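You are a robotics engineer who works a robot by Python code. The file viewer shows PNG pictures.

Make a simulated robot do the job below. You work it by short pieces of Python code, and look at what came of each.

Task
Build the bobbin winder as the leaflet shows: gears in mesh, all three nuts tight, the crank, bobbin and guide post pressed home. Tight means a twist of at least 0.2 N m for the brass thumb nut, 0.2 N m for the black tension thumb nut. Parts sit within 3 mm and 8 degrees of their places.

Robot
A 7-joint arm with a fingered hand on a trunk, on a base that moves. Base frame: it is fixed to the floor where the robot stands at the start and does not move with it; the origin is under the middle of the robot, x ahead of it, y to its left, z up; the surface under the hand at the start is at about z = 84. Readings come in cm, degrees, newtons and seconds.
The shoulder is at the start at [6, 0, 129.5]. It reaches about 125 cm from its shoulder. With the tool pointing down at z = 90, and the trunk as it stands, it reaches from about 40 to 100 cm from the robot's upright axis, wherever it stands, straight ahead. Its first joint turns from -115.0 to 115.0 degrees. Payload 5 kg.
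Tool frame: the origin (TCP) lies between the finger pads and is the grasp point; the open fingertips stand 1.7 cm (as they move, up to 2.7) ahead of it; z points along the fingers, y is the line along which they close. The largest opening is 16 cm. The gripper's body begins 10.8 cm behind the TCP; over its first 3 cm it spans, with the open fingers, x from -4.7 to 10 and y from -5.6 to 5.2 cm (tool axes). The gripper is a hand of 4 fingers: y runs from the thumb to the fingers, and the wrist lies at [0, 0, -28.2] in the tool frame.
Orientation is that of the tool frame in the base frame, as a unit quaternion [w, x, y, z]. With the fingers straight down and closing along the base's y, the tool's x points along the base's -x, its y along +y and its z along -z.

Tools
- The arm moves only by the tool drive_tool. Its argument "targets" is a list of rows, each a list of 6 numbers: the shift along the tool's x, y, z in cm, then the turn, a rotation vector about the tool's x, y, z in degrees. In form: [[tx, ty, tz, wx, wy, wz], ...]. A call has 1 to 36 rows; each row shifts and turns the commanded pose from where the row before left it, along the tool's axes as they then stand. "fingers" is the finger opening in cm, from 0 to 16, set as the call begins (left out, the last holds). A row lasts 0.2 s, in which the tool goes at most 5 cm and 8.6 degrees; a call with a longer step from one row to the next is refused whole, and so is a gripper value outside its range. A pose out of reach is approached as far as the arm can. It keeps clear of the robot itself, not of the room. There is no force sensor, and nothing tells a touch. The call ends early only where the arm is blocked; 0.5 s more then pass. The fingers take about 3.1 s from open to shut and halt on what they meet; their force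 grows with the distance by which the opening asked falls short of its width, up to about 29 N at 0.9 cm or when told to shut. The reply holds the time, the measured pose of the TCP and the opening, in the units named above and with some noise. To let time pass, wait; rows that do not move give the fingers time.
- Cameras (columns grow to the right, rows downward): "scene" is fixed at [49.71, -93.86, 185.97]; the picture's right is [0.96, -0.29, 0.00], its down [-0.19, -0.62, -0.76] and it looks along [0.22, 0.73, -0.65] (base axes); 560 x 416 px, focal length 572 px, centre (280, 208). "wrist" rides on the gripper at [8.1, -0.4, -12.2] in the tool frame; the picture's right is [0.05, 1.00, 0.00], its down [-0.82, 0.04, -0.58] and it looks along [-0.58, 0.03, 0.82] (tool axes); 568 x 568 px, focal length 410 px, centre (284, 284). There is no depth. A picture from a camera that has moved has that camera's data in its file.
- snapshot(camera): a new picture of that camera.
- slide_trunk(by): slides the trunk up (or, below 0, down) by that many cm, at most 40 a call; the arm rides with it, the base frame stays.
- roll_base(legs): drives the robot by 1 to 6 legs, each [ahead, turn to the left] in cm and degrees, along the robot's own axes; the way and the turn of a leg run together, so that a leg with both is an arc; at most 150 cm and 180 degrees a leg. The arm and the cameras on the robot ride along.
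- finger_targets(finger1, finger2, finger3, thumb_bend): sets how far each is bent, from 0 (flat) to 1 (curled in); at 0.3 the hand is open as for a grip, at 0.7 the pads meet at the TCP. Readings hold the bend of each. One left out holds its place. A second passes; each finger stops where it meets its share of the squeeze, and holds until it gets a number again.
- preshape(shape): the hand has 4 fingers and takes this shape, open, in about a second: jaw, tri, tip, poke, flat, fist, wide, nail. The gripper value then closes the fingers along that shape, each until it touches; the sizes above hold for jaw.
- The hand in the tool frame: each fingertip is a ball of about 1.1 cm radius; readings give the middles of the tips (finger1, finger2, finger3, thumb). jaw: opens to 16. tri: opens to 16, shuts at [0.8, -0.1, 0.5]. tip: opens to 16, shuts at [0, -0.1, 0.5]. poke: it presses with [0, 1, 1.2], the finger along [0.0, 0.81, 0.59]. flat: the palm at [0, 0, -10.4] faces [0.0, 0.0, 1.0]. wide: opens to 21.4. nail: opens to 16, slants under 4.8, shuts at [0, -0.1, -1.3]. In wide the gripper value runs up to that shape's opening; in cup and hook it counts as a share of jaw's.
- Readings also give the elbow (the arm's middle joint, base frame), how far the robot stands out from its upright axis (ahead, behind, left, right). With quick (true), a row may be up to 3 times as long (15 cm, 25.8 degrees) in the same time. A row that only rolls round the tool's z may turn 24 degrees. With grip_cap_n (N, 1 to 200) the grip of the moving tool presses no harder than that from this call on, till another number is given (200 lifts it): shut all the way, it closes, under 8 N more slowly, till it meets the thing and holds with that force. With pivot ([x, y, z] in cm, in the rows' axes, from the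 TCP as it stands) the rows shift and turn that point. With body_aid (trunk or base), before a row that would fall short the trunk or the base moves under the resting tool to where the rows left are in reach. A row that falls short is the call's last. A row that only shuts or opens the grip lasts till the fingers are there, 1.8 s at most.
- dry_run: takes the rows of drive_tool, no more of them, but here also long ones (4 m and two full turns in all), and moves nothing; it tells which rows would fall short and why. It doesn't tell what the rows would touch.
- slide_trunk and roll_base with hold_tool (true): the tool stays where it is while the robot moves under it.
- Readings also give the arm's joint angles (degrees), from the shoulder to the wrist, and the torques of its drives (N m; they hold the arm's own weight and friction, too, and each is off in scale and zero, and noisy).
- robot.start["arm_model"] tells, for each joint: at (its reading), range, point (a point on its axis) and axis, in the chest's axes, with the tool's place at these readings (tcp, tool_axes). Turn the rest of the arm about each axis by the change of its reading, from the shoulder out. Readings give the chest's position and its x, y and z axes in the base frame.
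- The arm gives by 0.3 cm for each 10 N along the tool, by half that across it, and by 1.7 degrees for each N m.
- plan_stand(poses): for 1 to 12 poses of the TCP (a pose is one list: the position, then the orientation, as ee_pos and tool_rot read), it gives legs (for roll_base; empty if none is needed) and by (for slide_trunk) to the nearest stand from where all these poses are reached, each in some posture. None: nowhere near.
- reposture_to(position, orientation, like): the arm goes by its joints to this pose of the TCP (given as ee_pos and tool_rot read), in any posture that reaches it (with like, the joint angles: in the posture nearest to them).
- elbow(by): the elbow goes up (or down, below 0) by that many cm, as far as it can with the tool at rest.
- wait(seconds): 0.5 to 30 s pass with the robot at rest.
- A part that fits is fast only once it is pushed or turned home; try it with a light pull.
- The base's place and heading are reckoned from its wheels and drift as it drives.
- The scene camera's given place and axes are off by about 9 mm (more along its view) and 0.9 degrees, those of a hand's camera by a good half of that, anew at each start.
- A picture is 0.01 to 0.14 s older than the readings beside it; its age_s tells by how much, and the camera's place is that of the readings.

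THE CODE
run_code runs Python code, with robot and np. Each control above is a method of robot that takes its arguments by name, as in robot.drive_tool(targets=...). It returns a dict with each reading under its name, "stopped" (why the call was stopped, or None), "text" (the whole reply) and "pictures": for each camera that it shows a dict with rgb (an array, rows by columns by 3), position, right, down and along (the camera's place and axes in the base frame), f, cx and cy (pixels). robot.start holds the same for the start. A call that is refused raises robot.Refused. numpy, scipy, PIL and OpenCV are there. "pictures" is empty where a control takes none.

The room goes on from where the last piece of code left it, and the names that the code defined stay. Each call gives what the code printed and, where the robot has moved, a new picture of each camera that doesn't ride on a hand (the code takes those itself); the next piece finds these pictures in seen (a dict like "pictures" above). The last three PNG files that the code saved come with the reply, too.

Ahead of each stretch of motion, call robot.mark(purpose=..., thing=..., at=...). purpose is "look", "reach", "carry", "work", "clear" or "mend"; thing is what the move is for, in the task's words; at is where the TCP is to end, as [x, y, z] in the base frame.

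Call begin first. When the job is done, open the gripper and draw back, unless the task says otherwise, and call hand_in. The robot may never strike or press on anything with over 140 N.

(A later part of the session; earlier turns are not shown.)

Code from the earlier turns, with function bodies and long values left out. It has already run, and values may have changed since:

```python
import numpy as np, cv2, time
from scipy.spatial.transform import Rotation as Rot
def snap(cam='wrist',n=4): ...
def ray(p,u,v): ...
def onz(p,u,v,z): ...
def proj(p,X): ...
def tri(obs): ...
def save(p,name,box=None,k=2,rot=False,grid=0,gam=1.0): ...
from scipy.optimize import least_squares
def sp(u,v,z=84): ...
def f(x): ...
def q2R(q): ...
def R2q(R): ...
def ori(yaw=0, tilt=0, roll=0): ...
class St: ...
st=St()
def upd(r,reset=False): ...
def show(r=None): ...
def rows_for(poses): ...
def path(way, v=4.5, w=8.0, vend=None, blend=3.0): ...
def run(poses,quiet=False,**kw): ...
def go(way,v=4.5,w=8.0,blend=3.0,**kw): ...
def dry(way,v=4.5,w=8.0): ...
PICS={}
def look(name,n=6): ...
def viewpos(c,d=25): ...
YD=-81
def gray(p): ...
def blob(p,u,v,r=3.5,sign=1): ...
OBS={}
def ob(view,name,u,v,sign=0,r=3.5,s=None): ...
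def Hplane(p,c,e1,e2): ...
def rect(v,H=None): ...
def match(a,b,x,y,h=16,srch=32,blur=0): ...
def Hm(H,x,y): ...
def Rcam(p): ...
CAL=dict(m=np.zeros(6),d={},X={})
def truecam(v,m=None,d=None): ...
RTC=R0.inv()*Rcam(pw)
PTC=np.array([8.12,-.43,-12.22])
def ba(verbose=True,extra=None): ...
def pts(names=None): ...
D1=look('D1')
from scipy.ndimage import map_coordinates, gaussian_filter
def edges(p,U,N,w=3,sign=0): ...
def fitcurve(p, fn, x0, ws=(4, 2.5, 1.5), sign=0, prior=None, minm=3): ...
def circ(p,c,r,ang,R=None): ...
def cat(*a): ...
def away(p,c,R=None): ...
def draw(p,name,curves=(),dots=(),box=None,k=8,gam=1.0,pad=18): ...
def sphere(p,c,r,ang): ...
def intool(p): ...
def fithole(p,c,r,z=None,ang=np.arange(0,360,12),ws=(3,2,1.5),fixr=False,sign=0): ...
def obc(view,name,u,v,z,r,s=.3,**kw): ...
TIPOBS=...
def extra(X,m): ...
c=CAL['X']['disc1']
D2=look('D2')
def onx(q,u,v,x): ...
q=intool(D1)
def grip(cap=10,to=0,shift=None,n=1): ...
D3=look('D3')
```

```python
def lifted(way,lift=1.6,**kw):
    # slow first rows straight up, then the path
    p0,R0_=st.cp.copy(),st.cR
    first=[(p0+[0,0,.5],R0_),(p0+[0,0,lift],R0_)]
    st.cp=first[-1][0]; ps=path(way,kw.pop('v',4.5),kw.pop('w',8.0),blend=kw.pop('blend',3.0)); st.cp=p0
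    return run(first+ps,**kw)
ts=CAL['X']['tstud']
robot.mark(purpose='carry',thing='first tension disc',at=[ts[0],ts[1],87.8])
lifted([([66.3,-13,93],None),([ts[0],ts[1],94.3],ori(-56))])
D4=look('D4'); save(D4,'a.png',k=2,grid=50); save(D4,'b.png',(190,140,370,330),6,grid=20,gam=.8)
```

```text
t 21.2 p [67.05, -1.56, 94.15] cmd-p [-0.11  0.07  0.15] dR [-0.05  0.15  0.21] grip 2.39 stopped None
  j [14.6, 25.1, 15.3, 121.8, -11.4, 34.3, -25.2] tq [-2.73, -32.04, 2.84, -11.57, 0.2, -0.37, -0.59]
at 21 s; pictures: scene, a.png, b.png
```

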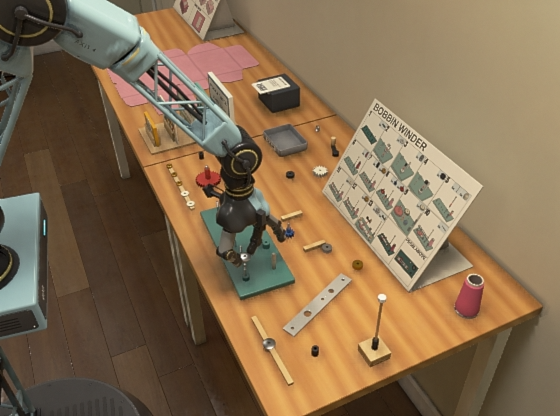

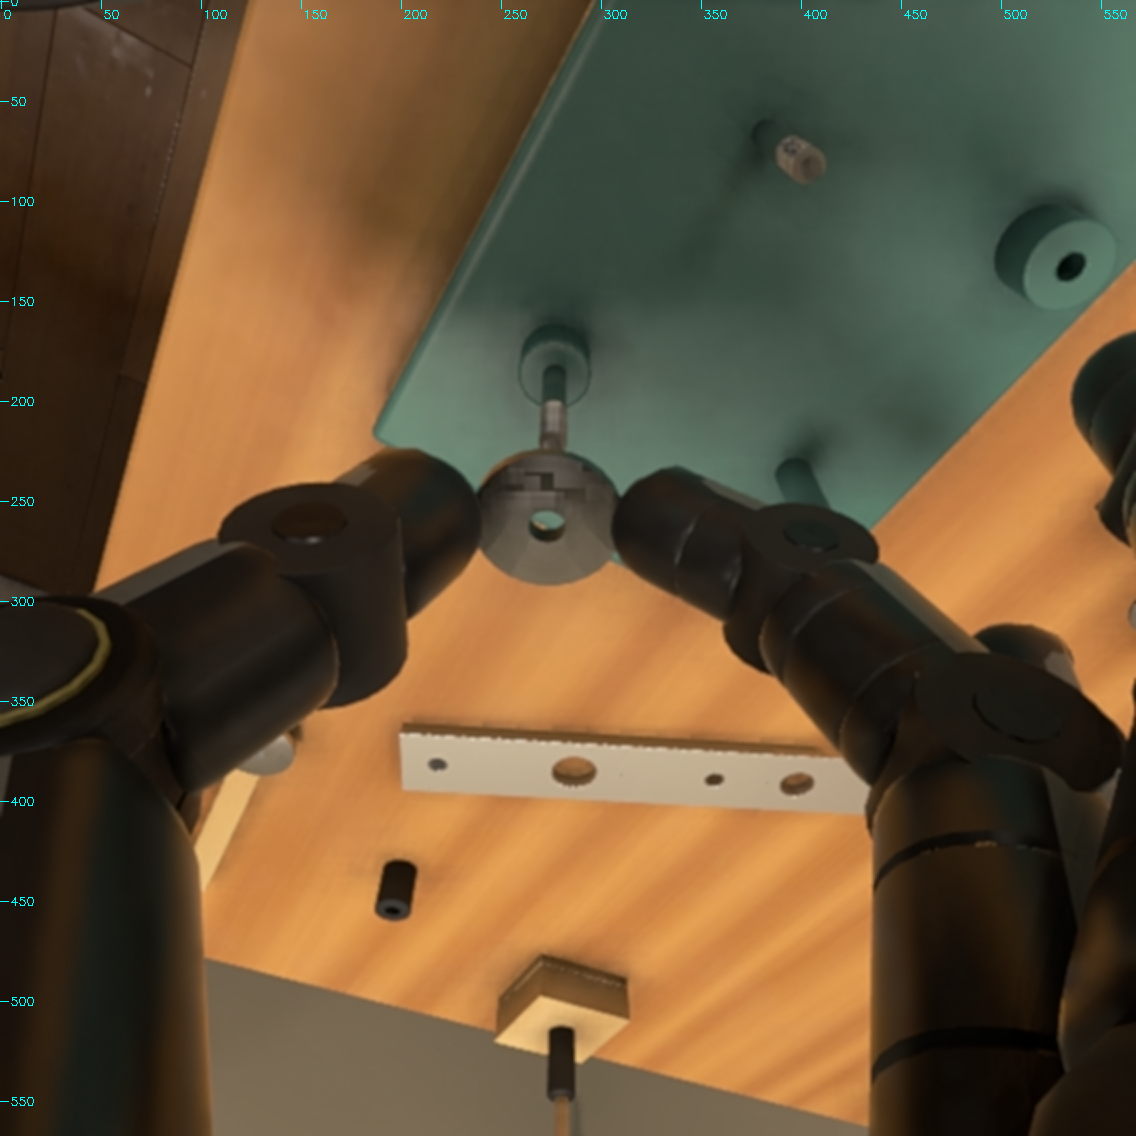

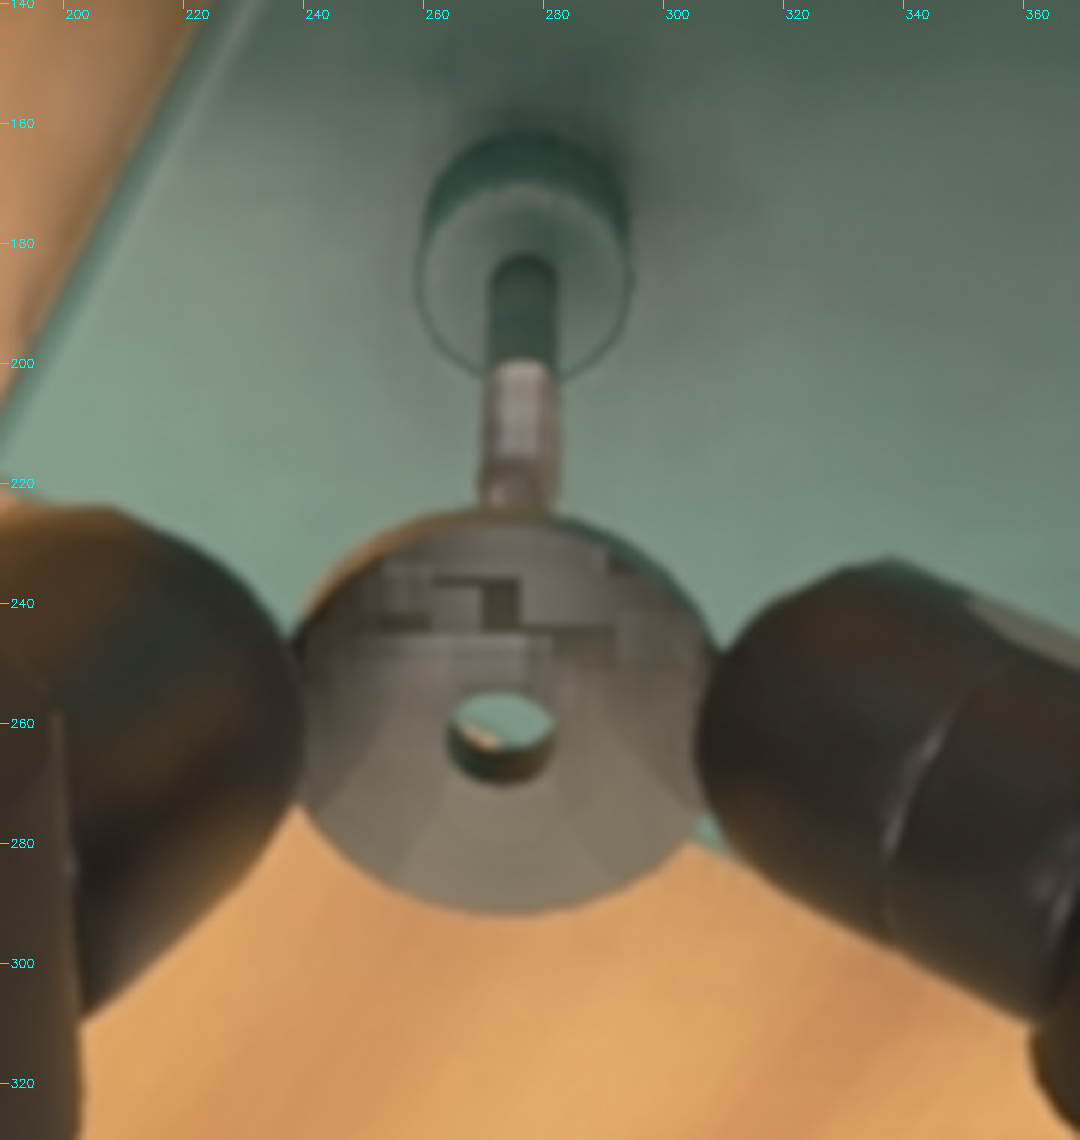

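```python
E=[obc('D4','boss',276.8,186.3,86.7,.9),obc('D4','socket',535,133,87.45,.3),obc('D4','plBig',287,385.3,84.72,.85),obc('D4','plId',357,389.5,84.72,.3,s=.5),obc('D4','plBl',398.5,391.7,84.72,.6),obc('D4','plA',218.5,382,84.72,.3,s=.5)]
ob('D4','spacerR',196.3,455,-1,r=3); ob('D4','cFR',187.5,218.5,s=1)
E2=[obc('F0','boss',351.3,233.3,86.7,.9),obc('F0','socket',487,149,87.45,.3)]
TIPOBS=[(np.array([0,-3.36,.42]),TIPOBS[0][1]),(np.array([0,3.15,.6]),TIPOBS[1][1])]
def extra(X,m):
    M=(RTC*Rot.from_rotvec(np.radians(m[3:]))).as_matrix(); q=dict(position=PTC+RTC.apply(m[:3]),right=M[:,0],down=M[:,1],along=M[:,2],f=D1['f'],cx=284,cy=284)
    r=[proj(q,c)-uv for c,uv in TIPOBS]
    out=[*((r[0]+r[1])/2/1.5),(r[0][0]-r[1][0])/1.5]
    if 'boss' in X: out+=list((X['boss']-X['tstud'])[:2]/.01)
    zs=[X[n][2] for n in ('plA','plBig','plId')]; out+=list(np.diff(zs)/.01)
    zs=[X[n][2] for n in ('cFL','cFR','cBL','cBR')]; out+=list(np.diff(zs)/.03)
    out+=[(X['studL'][2]-X['studR'][2])/.02,(X['disc1'][2]-X['disc2'][2])/.02]
    return out
ba(extra=extra);pts(['disc1','disc2','tstud','boss','plBig','cFR','stripRb','socket','studR'])
q=intool(D4)
def heldfit(q,u,v,r,z0,ang,ws=(3,2,1.5)):
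    x,E,res=fitcurve(q,lambda x:circ(q,x,r,ang),onz(q,u,v,z0),ws=ws); return x,E,res
x,E3,res=heldfit(q,273,259,1.403,.7,180+np.r_[-62:63:4]); print('rim',x,res)
C,rr,E4,res=fithole(q,onz(q,273,262.6,x[2]-.12),.32); print('hole',C,rr,res)
draw(D4,'a.png',[],E[:1]+[E3,E4],k=8)
```

```text
D4 boss [276.93 187.81] [67.12 -1.39 86.7 ] r 0.901 res 0.19
D4 socket [535.   133.09] [74.63  7.78 87.45] r 0.303 res 0.1
D4 plBig [286.62 385.42] [ 77.74 -14.59  84.72] r 0.853 res 0.09
D4 plId [356.71 389.41] [ 82.45 -11.7   84.72] r 0.336 res 0.1
D4 plBl [397.98 391.68] [85.25 -9.96 84.72] r 0.653 res 0.05
D4 plA [218.3 381.8] [ 73.26 -17.38  84.72] r 0.34 res 0.04
F0 boss [352.05 234.08] [67.06 -1.65 86.7 ] r 0.936 res 0.2
F0 socket [486.94 148.96] [74.52  7.6  87.45] r 0.282 res 0.07
mount [ 0.24  0.01  0.33 -0.13  0.29  0.01] sd [0.05 0.06 0.08 0.11 0.1  0.1 ] cost 25.71363307704714 390
  A0 [-0.01  0.02  0.01  0.04  0.04  0.  ]
  D1 [ 0.12  0.05 -0.04  0.07 -0.05  0.02]
  D2 [-0.06  0.02  0.01 -0.02  0.   -0.  ]
  D4 [-0.07 -0.12  0.04 -0.14  0.02  0.02]
  F0 [ 0.03  0.   -0.   -0.04  0.01 -0.01]
  L1 [ 0.01  0.02  0.03  0.07 -0.01 -0.02]
  L2 [-0.   -0.02 -0.01 -0.05  0.    0.01]
  S [-0.55  0.76 -0.22  0.5   0.83 -0.25]
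  W0 [-0.02 -0.13 -0.03  0.01  0.04 -0.13]
disc1 [ 66.25 -14.5   85.26] [0.06 0.07 0.12]
disc2 [ 67.15 -20.44  85.26] [0.07 0.09 0.12]
tstud [66.96 -1.44 90.78] [0.06 0.08 0.15]
boss [66.96 -1.44 87.02] [0.06 0.08 0.17]
plBig [ 77.75 -14.84  84.63] [0.08 0.07 0.12]
cFR [64.37 -6.32 85.59] [0.07 0.09 0.14]
stripRb [ 66.41 -11.85  84.22] [0.07 0.08 0.2 ]
socket [74.54  7.63 87.4 ] [0.07 0.05 0.13]
studR [67.64  5.42 89.87] [0.07 0.06 0.15]
rim [-0.21 -0.04  0.88] 0.08813176404090114
hole [-0.18 -0.06  0.76] 0.3352619231634757 0.08564452209110952
at 21 s; pictures: a.png
```

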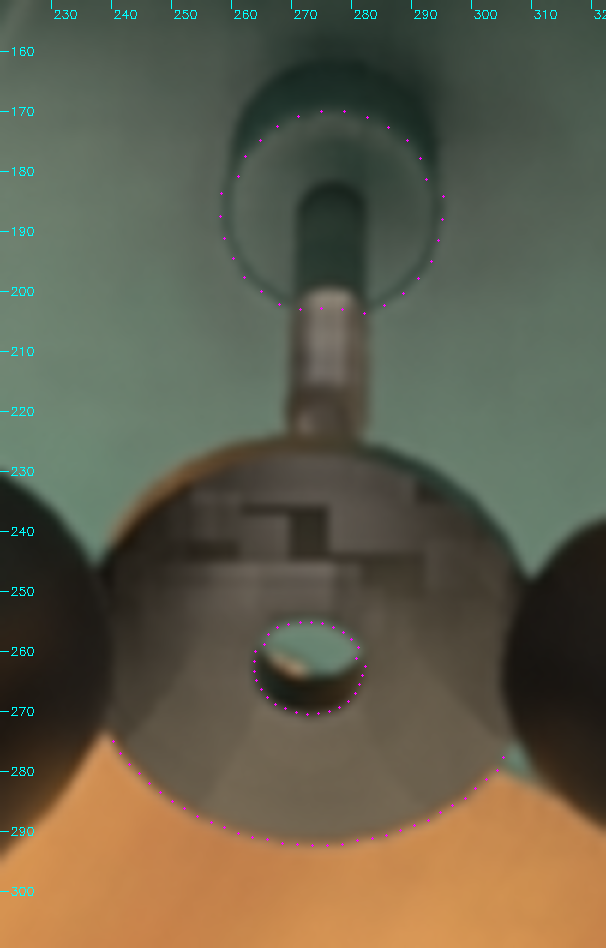

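```python
ob('F0','boss',351.6,233.3,s=.5); ob('D4','boss',276.8,187,s=.5)
extra0=extra
def extra(X,m): return extra0(X,m)+[(X['boss'][2]-X['cFR'][2]-1.2)/.07]
ba(False,extra); pts(['tstud','boss','cFR'])
def t2w(view,x):
    p=truecam(view); q=intool(p); Rw=Rcam(p)*Rcam(q).inv(); return p['position']+Rw.apply(np.array(x)-q['position'])
def w2t(view,X):
    p=truecam(view); q=intool(p); Rw=Rcam(p)*Rcam(q).inv(); return q['position']+Rw.inv().apply(np.array(X)-p['position'])
q=intool(D4); h=onz(q,*proj(q,C),.66); Hw=t2w('D4',h); ts=CAL['X']['tstud']; print(h,Hw,ts,t2w('D4',[0,0,0]),st.cp)
d=np.r_[ts[:2]-Hw[:2],(ts[2]+.4+.15)-Hw[2]]; print(d)
go([(st.cp+d,None)],v=2)
D5=look('D5'); save(D5,'a.png',(220,190,330,310),9,grid=10,gam=.8)
```

```text
tstud [66.97 -1.47 90.74] [0.06 0.07 0.13]
boss [66.97 -1.47 86.81] [0.06 0.07 0.14]
cFR [64.37 -6.31 85.6 ] [0.07 0.09 0.13]
[-0.12 -0.07  0.66] [67.04 -1.67 93.46] [66.97 -1.47 90.74] [67.03 -1.53 94.12] [66.94 -1.49 94.3 ]
[-0.07  0.2  -2.17]
t 22.1 p [66.74, -1.22, 92.1] cmd-p [ 0.13 -0.07  0.03] dR [-0.1   0.05  0.36] grip 2.41 stopped None
  j [13.8, 27.0, 14.6, 122.5, -12.2, 31.8, -24.2] tq [-3.24, -32.58, 3.08, -10.73, 0.18, -0.37, -0.7]
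at 22 s; pictures: scene, a.png
```

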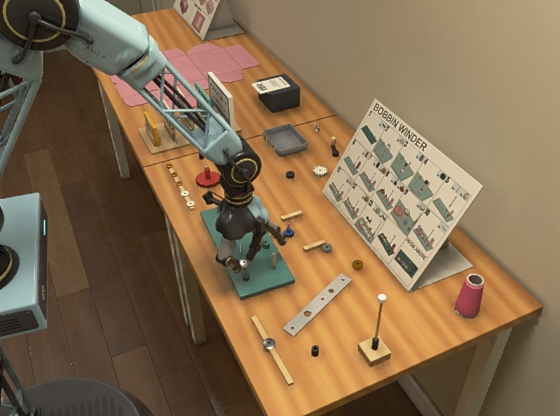

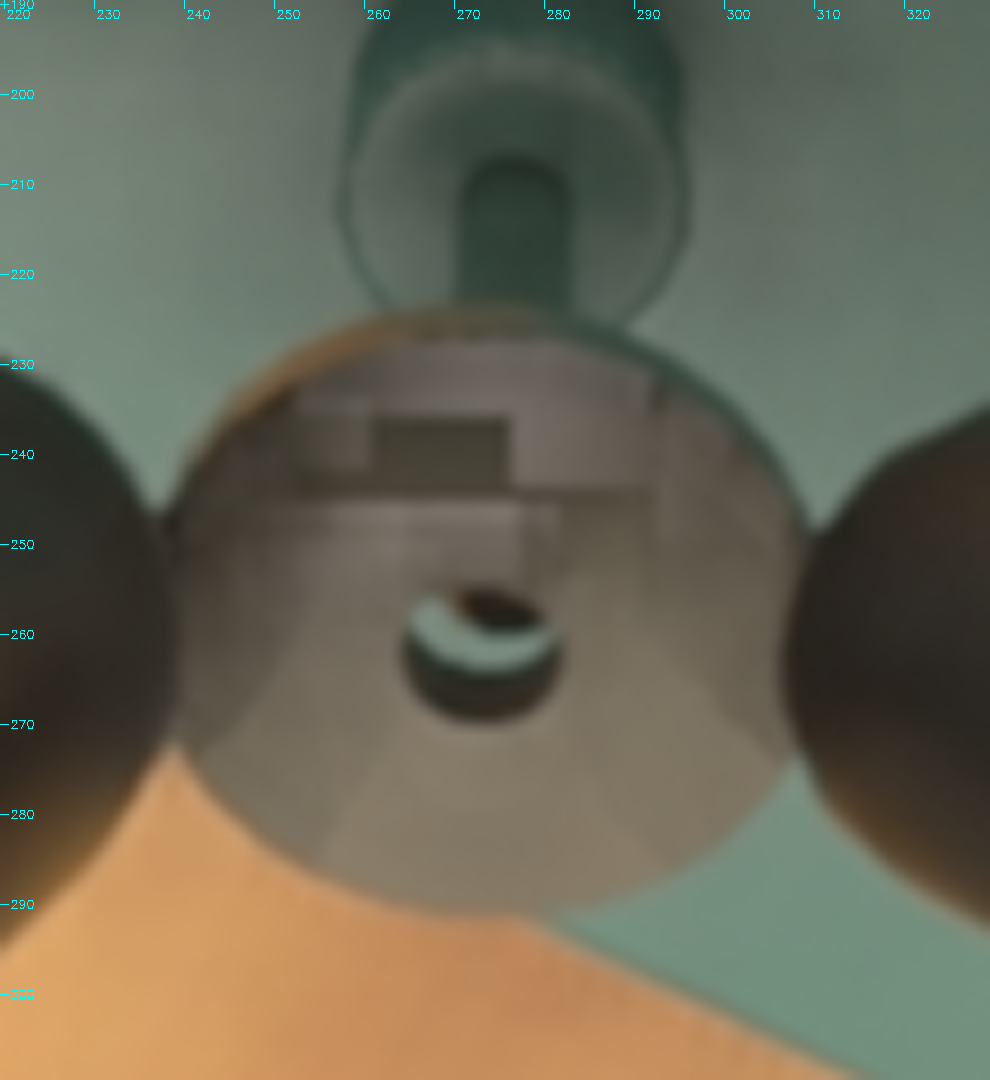

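```python
def rel(dt=(0,0,0),dw=(0,0,0)): return st.cp+st.cR.apply(dt)+np.array(dw,float)
def steps(ds,**kw):
    p=st.cp.copy(); ps=[]
    for d in ds: p=p+np.array(d,float); ps.append((p.copy(),st.cR))
    return run(ps,**kw)
print(w2t('D5',CAL['X']['boss']), onz(intool(D5),276.6,212.6,st.p[2]-86.81))
steps([st.cR.apply([-.02,.06,0])+[0,0,-.05],[0,0,-.2],[0,0,-.25],[0,0,-.3],[0,0,-.4]])
D6=look('D6'); save(D6,'a.png',(220,190,330,310),9,grid=10,gam=.8)
```

```text
[-0.34  0.03  5.18] [-0.32  0.03  5.29]
t 23.5 p [67.04, -1.28, 90.73] cmd-p [-0.11  0.01  0.2 ] dR [-0.1   0.05  0.36] grip 2.41 stopped None
  j [13.3, 28.4, 14.0, 122.4, -12.7, 30.5, -23.6] tq [-4.68, -34.29, 2.84, -9.75, -0.12, -0.44, -0.68]
at 23 s; pictures: scene, a.png
```

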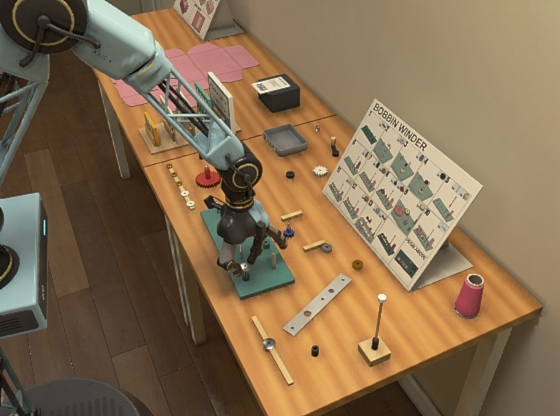

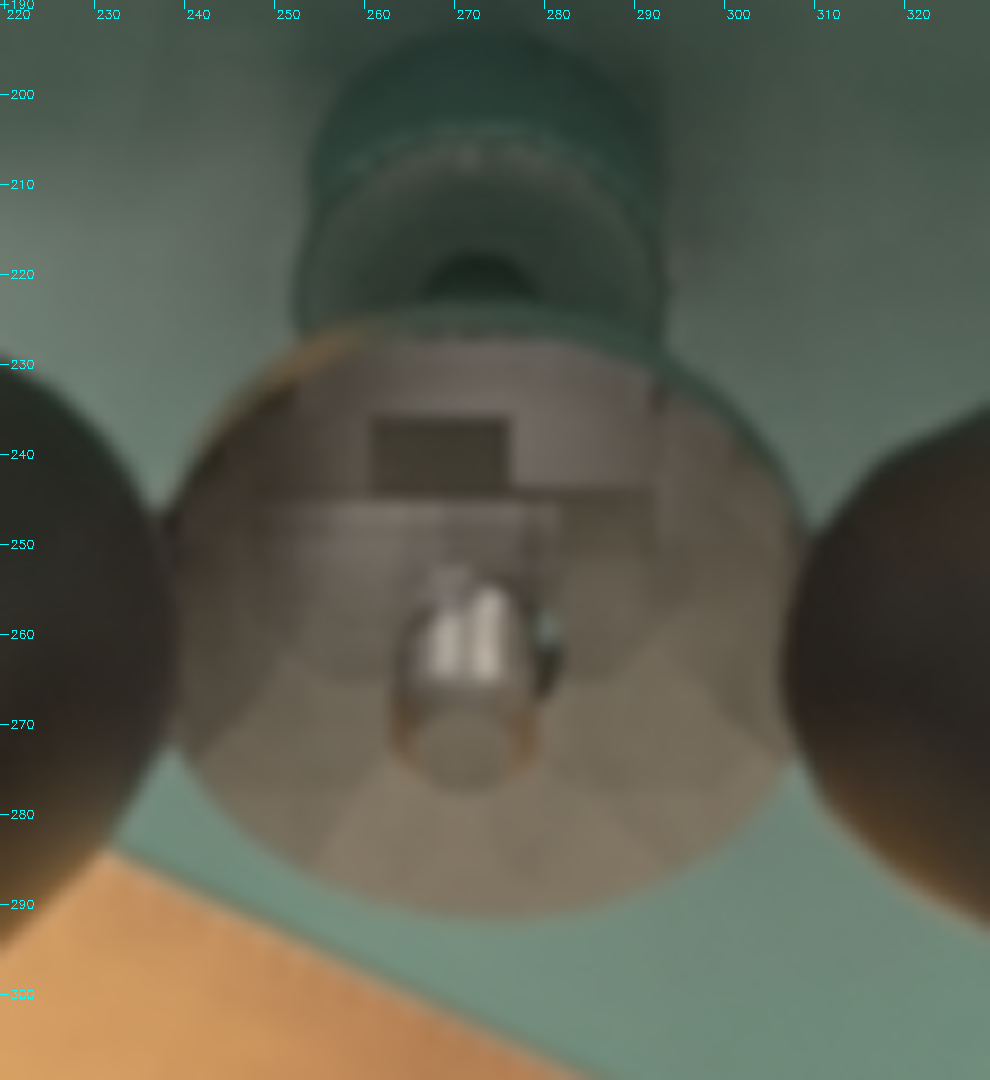

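```python
go([([*rel([0,-.04,0])[:2],88.05],None)],v=1.5)
def release(to,n=3,**kw): return run([(st.cp.copy(),st.cR)]*n,fingers=to,quiet=True,**kw)
robot.mark(purpose='clear',thing='first tension disc',at=[*st.cp[:2],93.5])
release(4.0,1); print(st.r['clock'],st.r['grip_width'])
D7=look('D7'); save(D7,'a.png',(190,190,360,330),6,grid=10,gam=.8)
c=CAL['X']['disc2']
robot.mark(purpose='reach',thing='second tension disc',at=[c[0],c[1],85.9])
go([([*st.cp[:2],94],None),([c[0],c[1]+3,93],ori(YD)),([c[0],c[1],90],None),([c[0],c[1],87.2],None)],blend=2)
E1=look('E1'); save(E1,'b.png',(190,170,360,330),6,grid=10,gam=.8)
```

```text
t 24.5 p [67.01, -1.31, 88.16] cmd-p [-0.11  0.02 -0.11] dR [-0.6   0.58  0.21] grip 2.44 stopped None
  j [12.9, 31.0, 13.3, 123.0, -13.5, 26.8, -23.3] tq [-4.02, -31.09, 4.34, -8.97, 0.12, -0.23, -0.61]
26.2 4.04
t 28.3 p [67.32, -20.38, 86.98] cmd-p [-0.17 -0.06  0.22] dR [ 0.25 -0.06  0.24] grip 4.03 stopped None
  j [25.6, 34.4, 6.1, 116.9, -7.4, 29.0, -23.0] tq [-4.23, -36.46, 2.29, -10.83, -0.08, -0.3, -0.56]
at 28 s; pictures: scene, a.png, b.png
```

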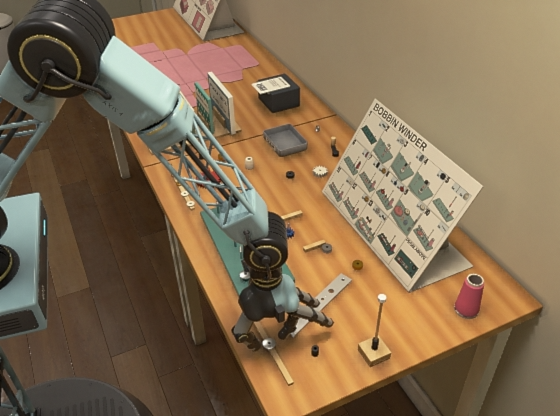

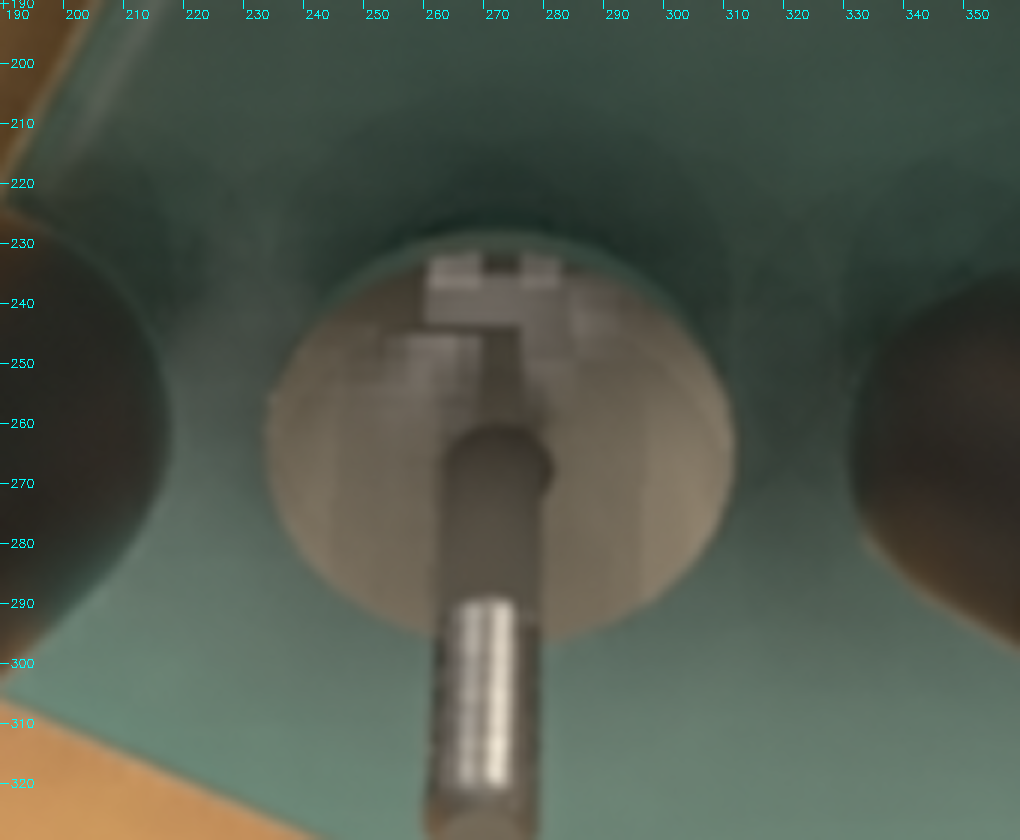

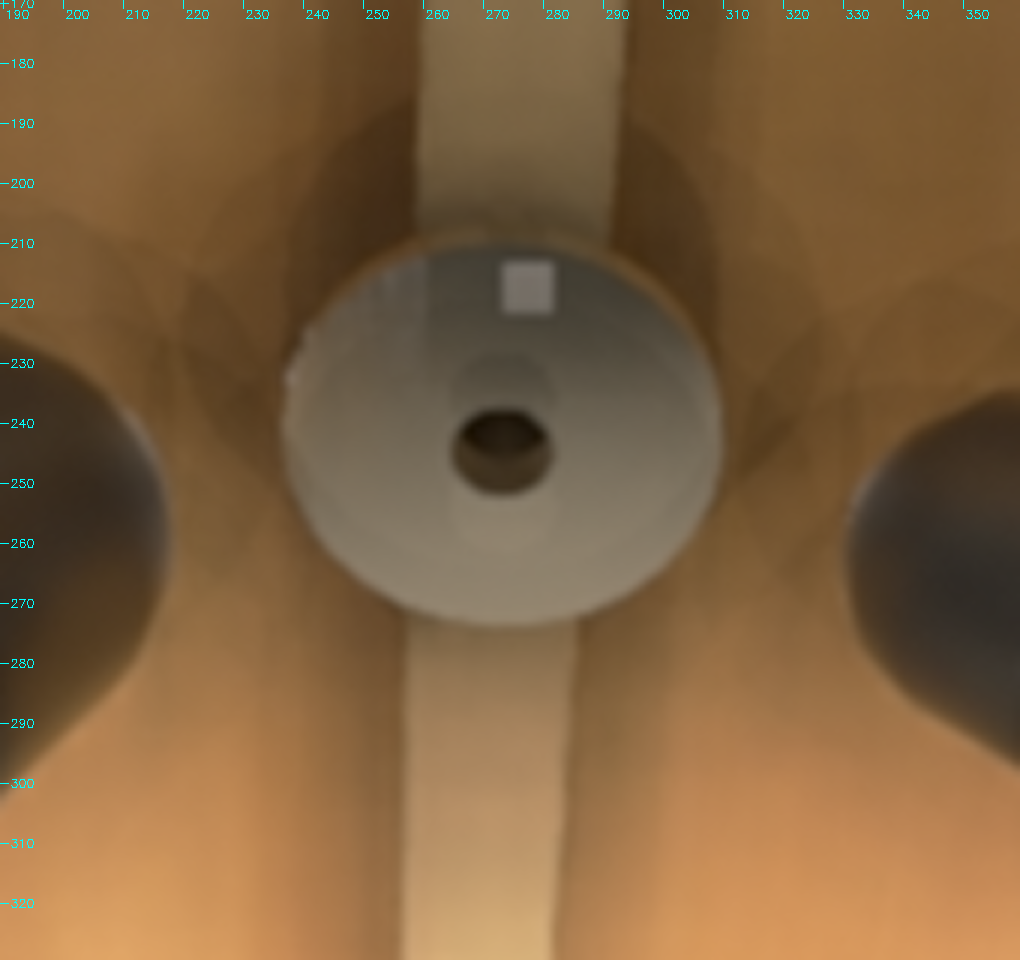

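```python
obc('E1','disc2',273,244.8,85.26,.32)
ba(False,extra); print(CAL['d']['E1']); h=w2t('E1',CAL['X']['disc2']); print(h)
go([([*rel([h[0]+.03,h[1],0])[:2],86.05],None)],v=1)
grip(10)
E2=look('E2'); save(E2,'a.png',(220,190,330,310),7,grid=10,gam=.8)
ts=CAL['X']['tstud']
robot.mark(purpose='carry',thing='second tension disc',at=[ts[0],ts[1],88.7])
lifted([([67.1,-17,93],None),([ts[0]-.03,ts[1]+.1,92.9],ori(-56))])
E3=look('E3'); save(E3,'b.png',(220,170,330,310),8,grid=10,gam=.8)
```

```text
E1 disc2 [273.22 245.06] [ 67.1  -20.42  85.26] r 0.318 res 0.05
[ 0.02 -0.01  0.01 -0.   -0.   -0.  ]
[ 0.06 -0.08  1.65]
t 29.0 p [67.14, -20.46, 85.9] cmd-p [-0.09  0.1   0.15] dR [0.24 0.1  0.24] grip 4.03 stopped None
  j [25.4, 35.3, 5.8, 117.2, -7.6, 27.7, -22.8] tq [-4.05, -37.64, 1.36, -10.08, -0.02, -0.43, -0.51]
t 30.7 p [67.14, -20.46, 85.93] cmd-p [-0.09  0.1   0.12] dR [0.32 0.03 0.24] grip 2.39 stopped None
  j [25.4, 35.2, 5.8, 117.2, -7.6, 27.7, -22.8] tq [-4.58, -37.33, 0.86, -10.49, -0.07, -0.2, -0.58]
  tips [[2.95, 10.97, -0.4], [0.01, 1.97, 0.64], [-3.1, 11.11, -0.32], [0.04, -2.57, 0.33]] [0.14, 0.65, 0.14, 0.63]
t 33.0 p [67.21, -1.59, 93.08] cmd-p [-0.28  0.23 -0.18] dR [0.   0.   0.05] grip 2.45 stopped None
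  j [14.5, 26.2, 15.2, 122.0, -12.2, 33.2, -24.5] tq [-2.83, -31.62, 2.64, -11.43, -0.03, -0.15, -0.62]
at 33 s; pictures: scene, a.png, b.png
```

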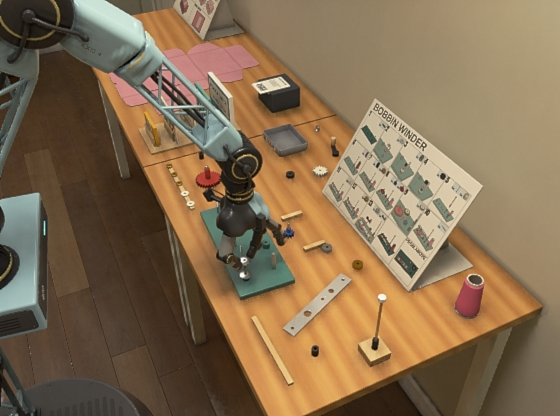

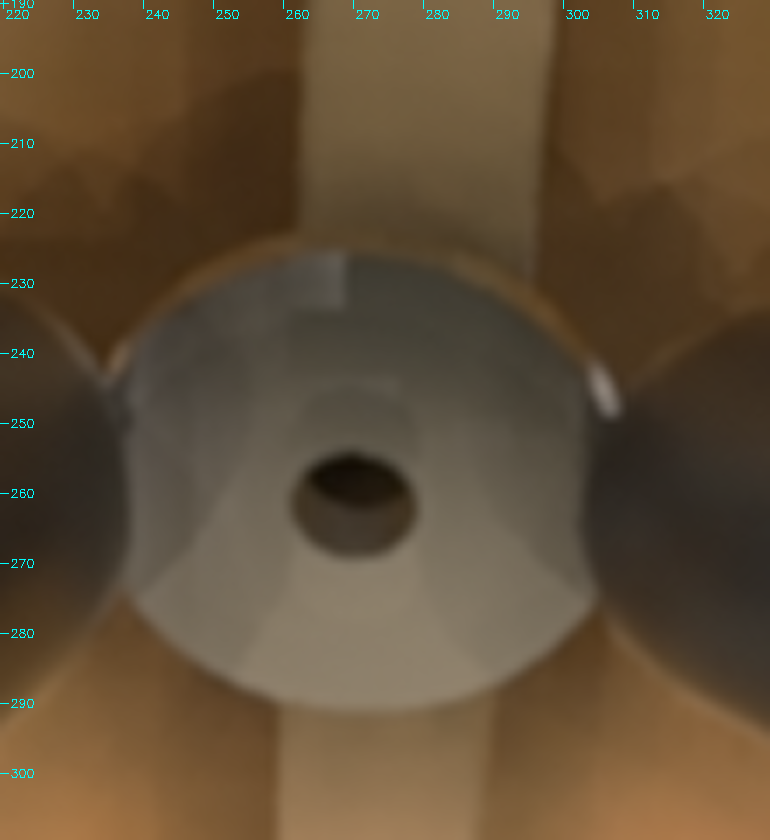

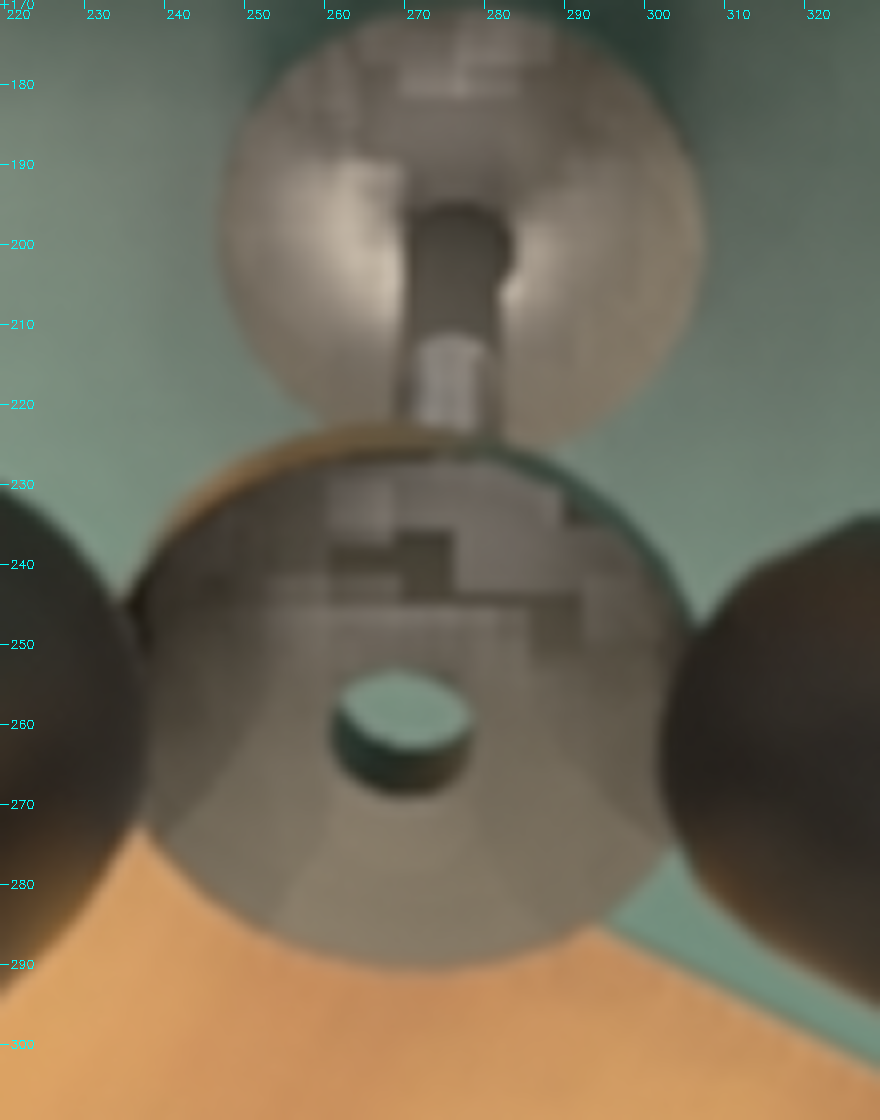

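```python
CIRC={'socket':.3,'plBig':.85,'plBl':.65,'plId':.33,'plA':.33}
def autoobs(view,names=None,verbose=False):
    p=truecam(view); got=[]
    for n in names or CIRC:
        X=CAL['X'][n]; r=CIRC[n]; uv=proj(p,X)
        if (X-p['position'])@p['along']<3 or not(12<uv[0]<556 and 12<uv[1]<556): continue
        # coarse search, then fit
        U,N=circ(p,X,r,np.arange(0,360,15)); g=gaussian_filter(gray(p),.7); best=(0,0,0)
        for du in range(-7,8):
            for dv in range(-7,8):
                a=map_coordinates(g,(U+N*1.3+[du,dv]).T[::-1],order=1,mode='nearest')-map_coordinates(g,(U-N*1.3+[du,dv]).T[::-1],order=1,mode='nearest')
                sc_=abs(np.mean(np.sign(a)*np.sqrt(abs(a))))
                if sc_>best[0]: best=(sc_,du,dv)
        if best[0]<2.5: continue
        C,rr,E,res=fithole(p,onz(p,uv[0]+best[1],uv[1]+best[2],X[2]),r,ws=(2,1.5))
        if res<.3 and abs(rr-r)<.05+.05*r:
            u2=proj(p,C); OBS[(view,n)]=(u2[0],u2[1],.35); got.append((n,np.round(u2-uv,1).tolist()))
    print('auto',view,got)
def pose(view,sp=.1,sr=.15):
    ks=[k for k in OBS if k[0]==view and k[1] in CAL['X']]
    if not ks: return
    X=np.array([CAL['X'][k[1]] for k in ks]); o=np.array([OBS[k] for k in ks])
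    f=lambda d:np.r_[((proj(truecam(view,None,d),X)-o[:,:2])/o[:,2:]).ravel(),d/np.array([sp]*3+[sr]*3)]
    s_=least_squares(f,np.zeros(6),loss='soft_l1',f_scale=2); CAL['d'][view]=s_.x
    print('pose',view,s_.x,'res',np.round((proj(truecam(view),X)-o[:,:2]).ravel(),1).tolist(),'tcp',t2w(view,[0,0,0]),'cmd',PICS[view]['cp'])
def pinline(p,X,r,z0,z1,n=12):
    # silhouette lines of an upright pin
    d=np.array(X,float)-p['position']; s_=np.array([-d[1],d[0],0]); s_/=np.linalg.norm(s_); Us=[];Ns=[]
    for sg in (1,-1):
        Pz=np.array([[X[0],X[1],z] for z in np.linspace(z0,z1,n)])
        U=proj(p,Pz+sg*r*s_); T=U[-1]-U[0]; N=np.array([T[1],-T[0]]); N/=np.linalg.norm(N); N*=np.sign(N@(U[0]-proj(p,Pz[0])))
        Us.append(U);Ns.append(np.tile(N,(n,1)))
    return np.vstack(Us),np.vstack(Ns)
def fitpin(p,X,r,z0,z1):
    d=np.array(X,float)-p['position']; s_=np.array([-d[1],d[0],0]); s_/=np.linalg.norm(s_)
    x,E,res=fitcurve(p,lambda x:pinline(p,X+s_*x[0],x[1],z0,z1),[0,r],ws=(3,2,1.5)); print('pin lateral',s_*x[0],'r',round(x[1],3),'res',round(res,2)); return X+s_*x[0],E
autoobs('E3'); pose('E3')
p=truecam('E3'); ts2,E=fitpin(p,ts,.26,87.7,88.6)
q=intool(E3); h=onz(q,270.6,255.4,1.07); Hw=t2w('E3',h); print(h,Hw,ts2)
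d=np.r_[ts2[:2]-Hw[:2],(ts[2]+.2)-Hw[2]]; print(d)
go([(st.cp+d,None)],v=1)
E4=look('E4'); save(E4,'a.png',(220,190,330,310),9,grid=10,gam=.8);autoobs('E4'); pose('E4')
Hw=t2w('E4',h);print(Hw,ts, fitpin(truecam('E4'),ts,.26,87.6,87.9)[0])
```

```text
auto E3 [('socket', [2.3, -0.1]), ('plBig', [-0.3, 0.2]), ('plBl', [0.1, 0.6]), ('plId', [0.0, 0.4]), ('plA', [-0.4, 0.0])]
pose E3 [ 0.02 -0.06 -0.08 -0.06  0.02  0.13] res [-0.1, -0.0, 0.1, 0.0, -0.0, -0.1, 0.0, 0.0, 0.0, 0.0] tcp [67.01 -1.52 93.  ] cmd [66.93 -1.36 92.9 ]
pin lateral [-0.01 -0.   -0.  ] r 0.283 res 0.03
[-0.05 -0.17  1.07] [66.9  -1.65 91.93] [66.95 -1.46 90.75]
[ 0.05  0.19 -0.98]
t 33.7 p [67.11, -1.34, 92.0] cmd-p [-0.13  0.17 -0.08] dR [-0.1   0.05  0.05] grip 2.45 stopped None
  j [13.9, 27.3, 14.9, 122.0, -12.6, 32.1, -23.9] tq [-3.45, -33.29, 3.47, -10.7, 0.19, -0.36, -0.6]
auto E4 [('socket', [-0.9, -0.4]), ('plBig', [-0.9, 0.1]), ('plBl', [-0.7, 0.2]), ('plId', [-0.8, 0.1]), ('plA', [-1.0, 0.1])]
pose E4 [ 0.06  0.01 -0.02  0.03  0.01  0.02] res [0.0, 0.0, 0.0, -0.0, -0.0, -0.0, -0.0, 0.0, 0.0, 0.0] tcp [67.1  -1.24 91.97] cmd [66.98 -1.17 91.92]
pin lateral [0.01 0.   0.  ] r 0.3 res 0.09
[66.99 -1.37 90.9 ] [66.96 -1.46 90.75] [66.97 -1.45 90.75]
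at 34 s; pictures: scene, a.png
```

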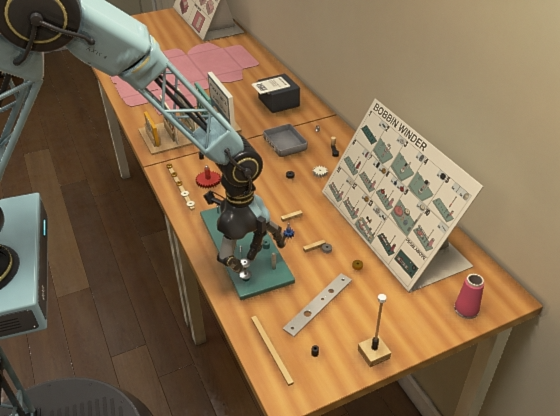

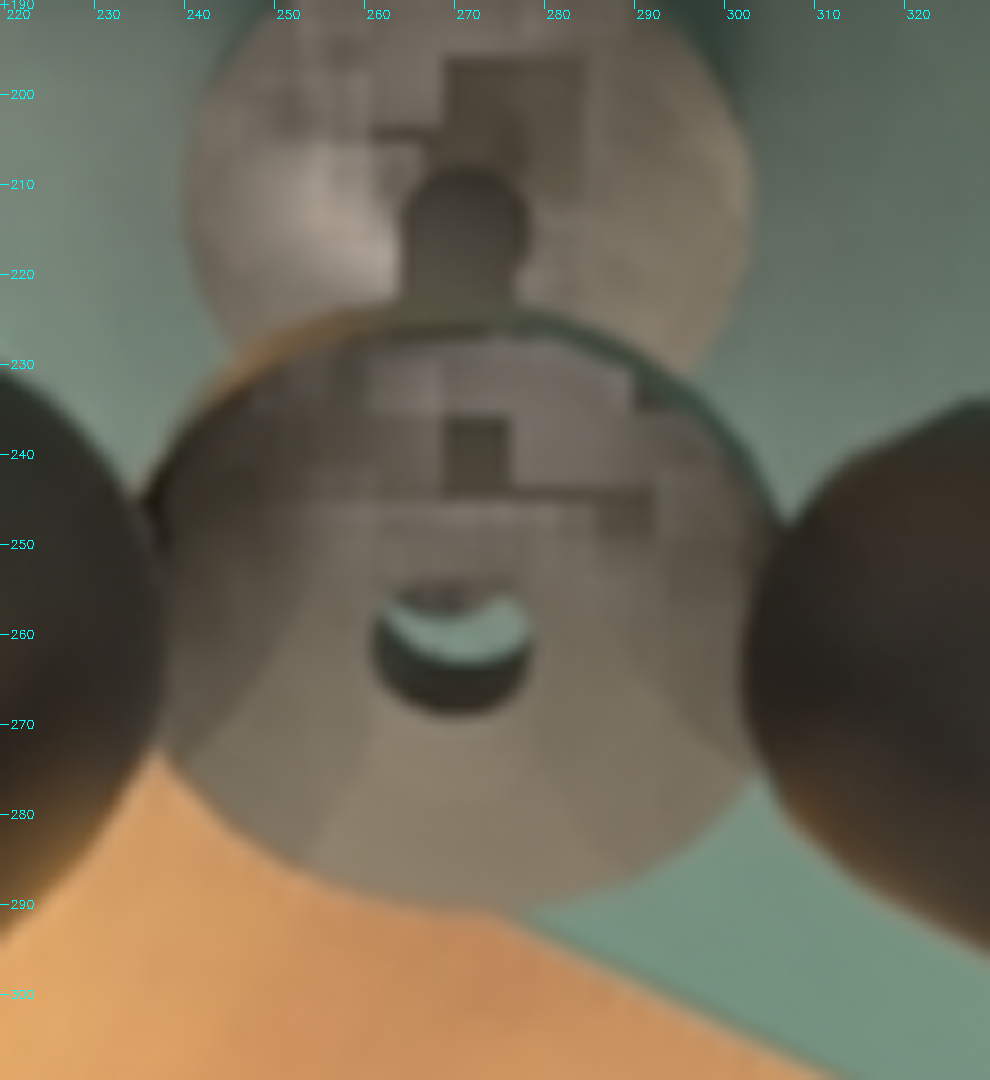

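```python
steps([[-.02,-.045,-.05],[0,0,-.2],[0,0,-.25],[0,0,-.3],[0,0,-.4]],quiet=True)
E5=look('E5',3)
save(E5,'a.png',(220,190,330,310),6,grid=10,gam=.8); show()
```

```text
t 35.1 p [67.06, -1.34, 90.66] cmd-p [-0.1   0.13  0.06] dR [-0.1   0.05  0.05] grip 2.45 stopped None
  j [13.5, 28.6, 14.3, 122.3, -13.2, 30.5, -23.4] tq [-3.32, -34.52, 2.97, -9.14, 0.03, -0.27, -0.61]
at 35 s; pictures: scene, a.png
```

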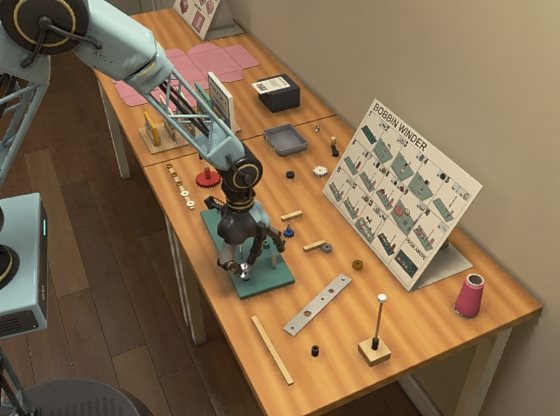

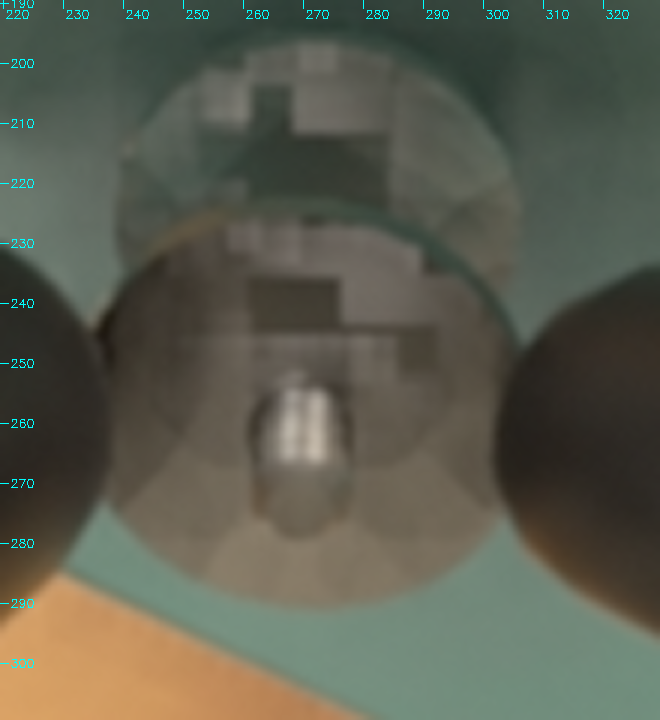

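```python
go([([*st.cp[:2],88.75],None)],v=1.5)
robot.mark(purpose='clear',thing='second tension disc',at=[*st.cp[:2],94])
release(3.8,1)
E6=look('E6'); save(E6,'a.png',(190,190,360,350),6,grid=10,gam=.8); print(st.r['fingertips'])
TZ=84.25
for v,(u,v_),(u2,v2) in (('A0',(421,361),(423.5,367.5)),('W0',(410.5,393.5),(412,399))):
    print(v,onz(truecam(v),u,v_,TZ+.1),onz(truecam(v),u2,v2,TZ+1.8))
print(onz(truecam('S'),317.1,129.8,TZ))
pa=truecam('A0')
for nm,(X,Y,z) in {'trayFL':(186,600,86.6),'trayFR':(403,585,86.6),'trayBR':(400,465,86.6),'trayBL':(205,474,86.6),'hub':(494,408,85.5)}.items(): print(nm,onz(pa,(1135.5-X)/2-.5,(1135.5-Y)/2-.5,z))
ps_=truecam('S')
for nm,(u,v_,z) in {'printerNear':(272.5,112,TZ),'printerR':(299.5,106,TZ),'rackNR':(241,130,TZ),'rackNL':(152,153,TZ),'postfoot':(374.5,348.5,86.4),'cone':(467,310,TZ),'bobbin':(326.5,247,85.3),'brassR':(357.3,263.2,85.3)}.items(): print(nm,onz(ps_,u,v_,z))
pts(['handle','idler','black'])
lf=np.array([X for n,X in CAL['X'].items() if n.startswith('lf')]); LC2=lf.mean(0); LN2=np.linalg.svd(lf-LC2)[2][2]; LN2*=np.sign(LN2[2]); print(LC2,LN2)
def onplane(p,u,v,c,n): o,d=ray(p,u,v); return o+d*((c-o)@n)/(d@n)
LQ=np.array([onplane(ps_,u/3-.33,v_/3-.33,LC2,LN2) for u,v_ in ((968,575),(1228,873),(1448,559),(1125,296))]); print(LQ)
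```

```text
t 35.8 p [67.17, -1.34, 88.65] cmd-p [-0.21  0.13  0.1 ] dR [-0.1   0.05  0.05] grip 2.39 stopped None
  j [12.7, 30.5, 13.4, 122.5, -14.0, 28.4, -22.7] tq [-2.83, -33.14, 2.01, -10.03, -0.14, -0.51, -0.68]
[[2.95, 11.49, -0.57], [0.02, 2.93, 0.58], [-3.01, 12.3, -1.44], [0.0, -3.19, 0.43]]
A0 [106.1   56.86  84.35] [105.68  56.65  86.05]
W0 [106.09  56.95  84.35] [105.34  56.57  86.05]
[106.07  56.89  84.25]
trayFL [87.92 58.08 86.6 ]
trayFR [89.64 45.39 86.6 ]
trayBR [99.25 47.23 86.6 ]
trayBL [97.81 60.05 86.6 ]
hub [106.11  41.73  85.5 ]
printerNear [95.38 72.45 84.25]
printerR [105.48  73.33  84.25]
rackNR [82.28 64.73 84.25]
rackNL [52.53 60.64 84.25]
postfoot [ 87.5 -29.4  86.4]
cone [112.49 -24.78  84.25]
bobbin [89.13  3.16 85.3 ]
brassR [94.27 -4.48 85.3 ]
handle [107.38  46.21  87.63] [0.21 0.12 0.22]
idler [98.79 34.48 85.31] [0.16 0.07 0.19]
black [89.86 35.54 85.38] [0.14 0.06 0.2 ]
[104.24  10.91  94.96] [-0.86 -0.13  0.5 ]
[[ 96.19  25.24  84.79]
 [102.41 -16.    84.84]
 [116.99 -13.83 110.53]
 [110.81  27.55 110.6 ]]
at 38 s; pictures: scene, a.png
```

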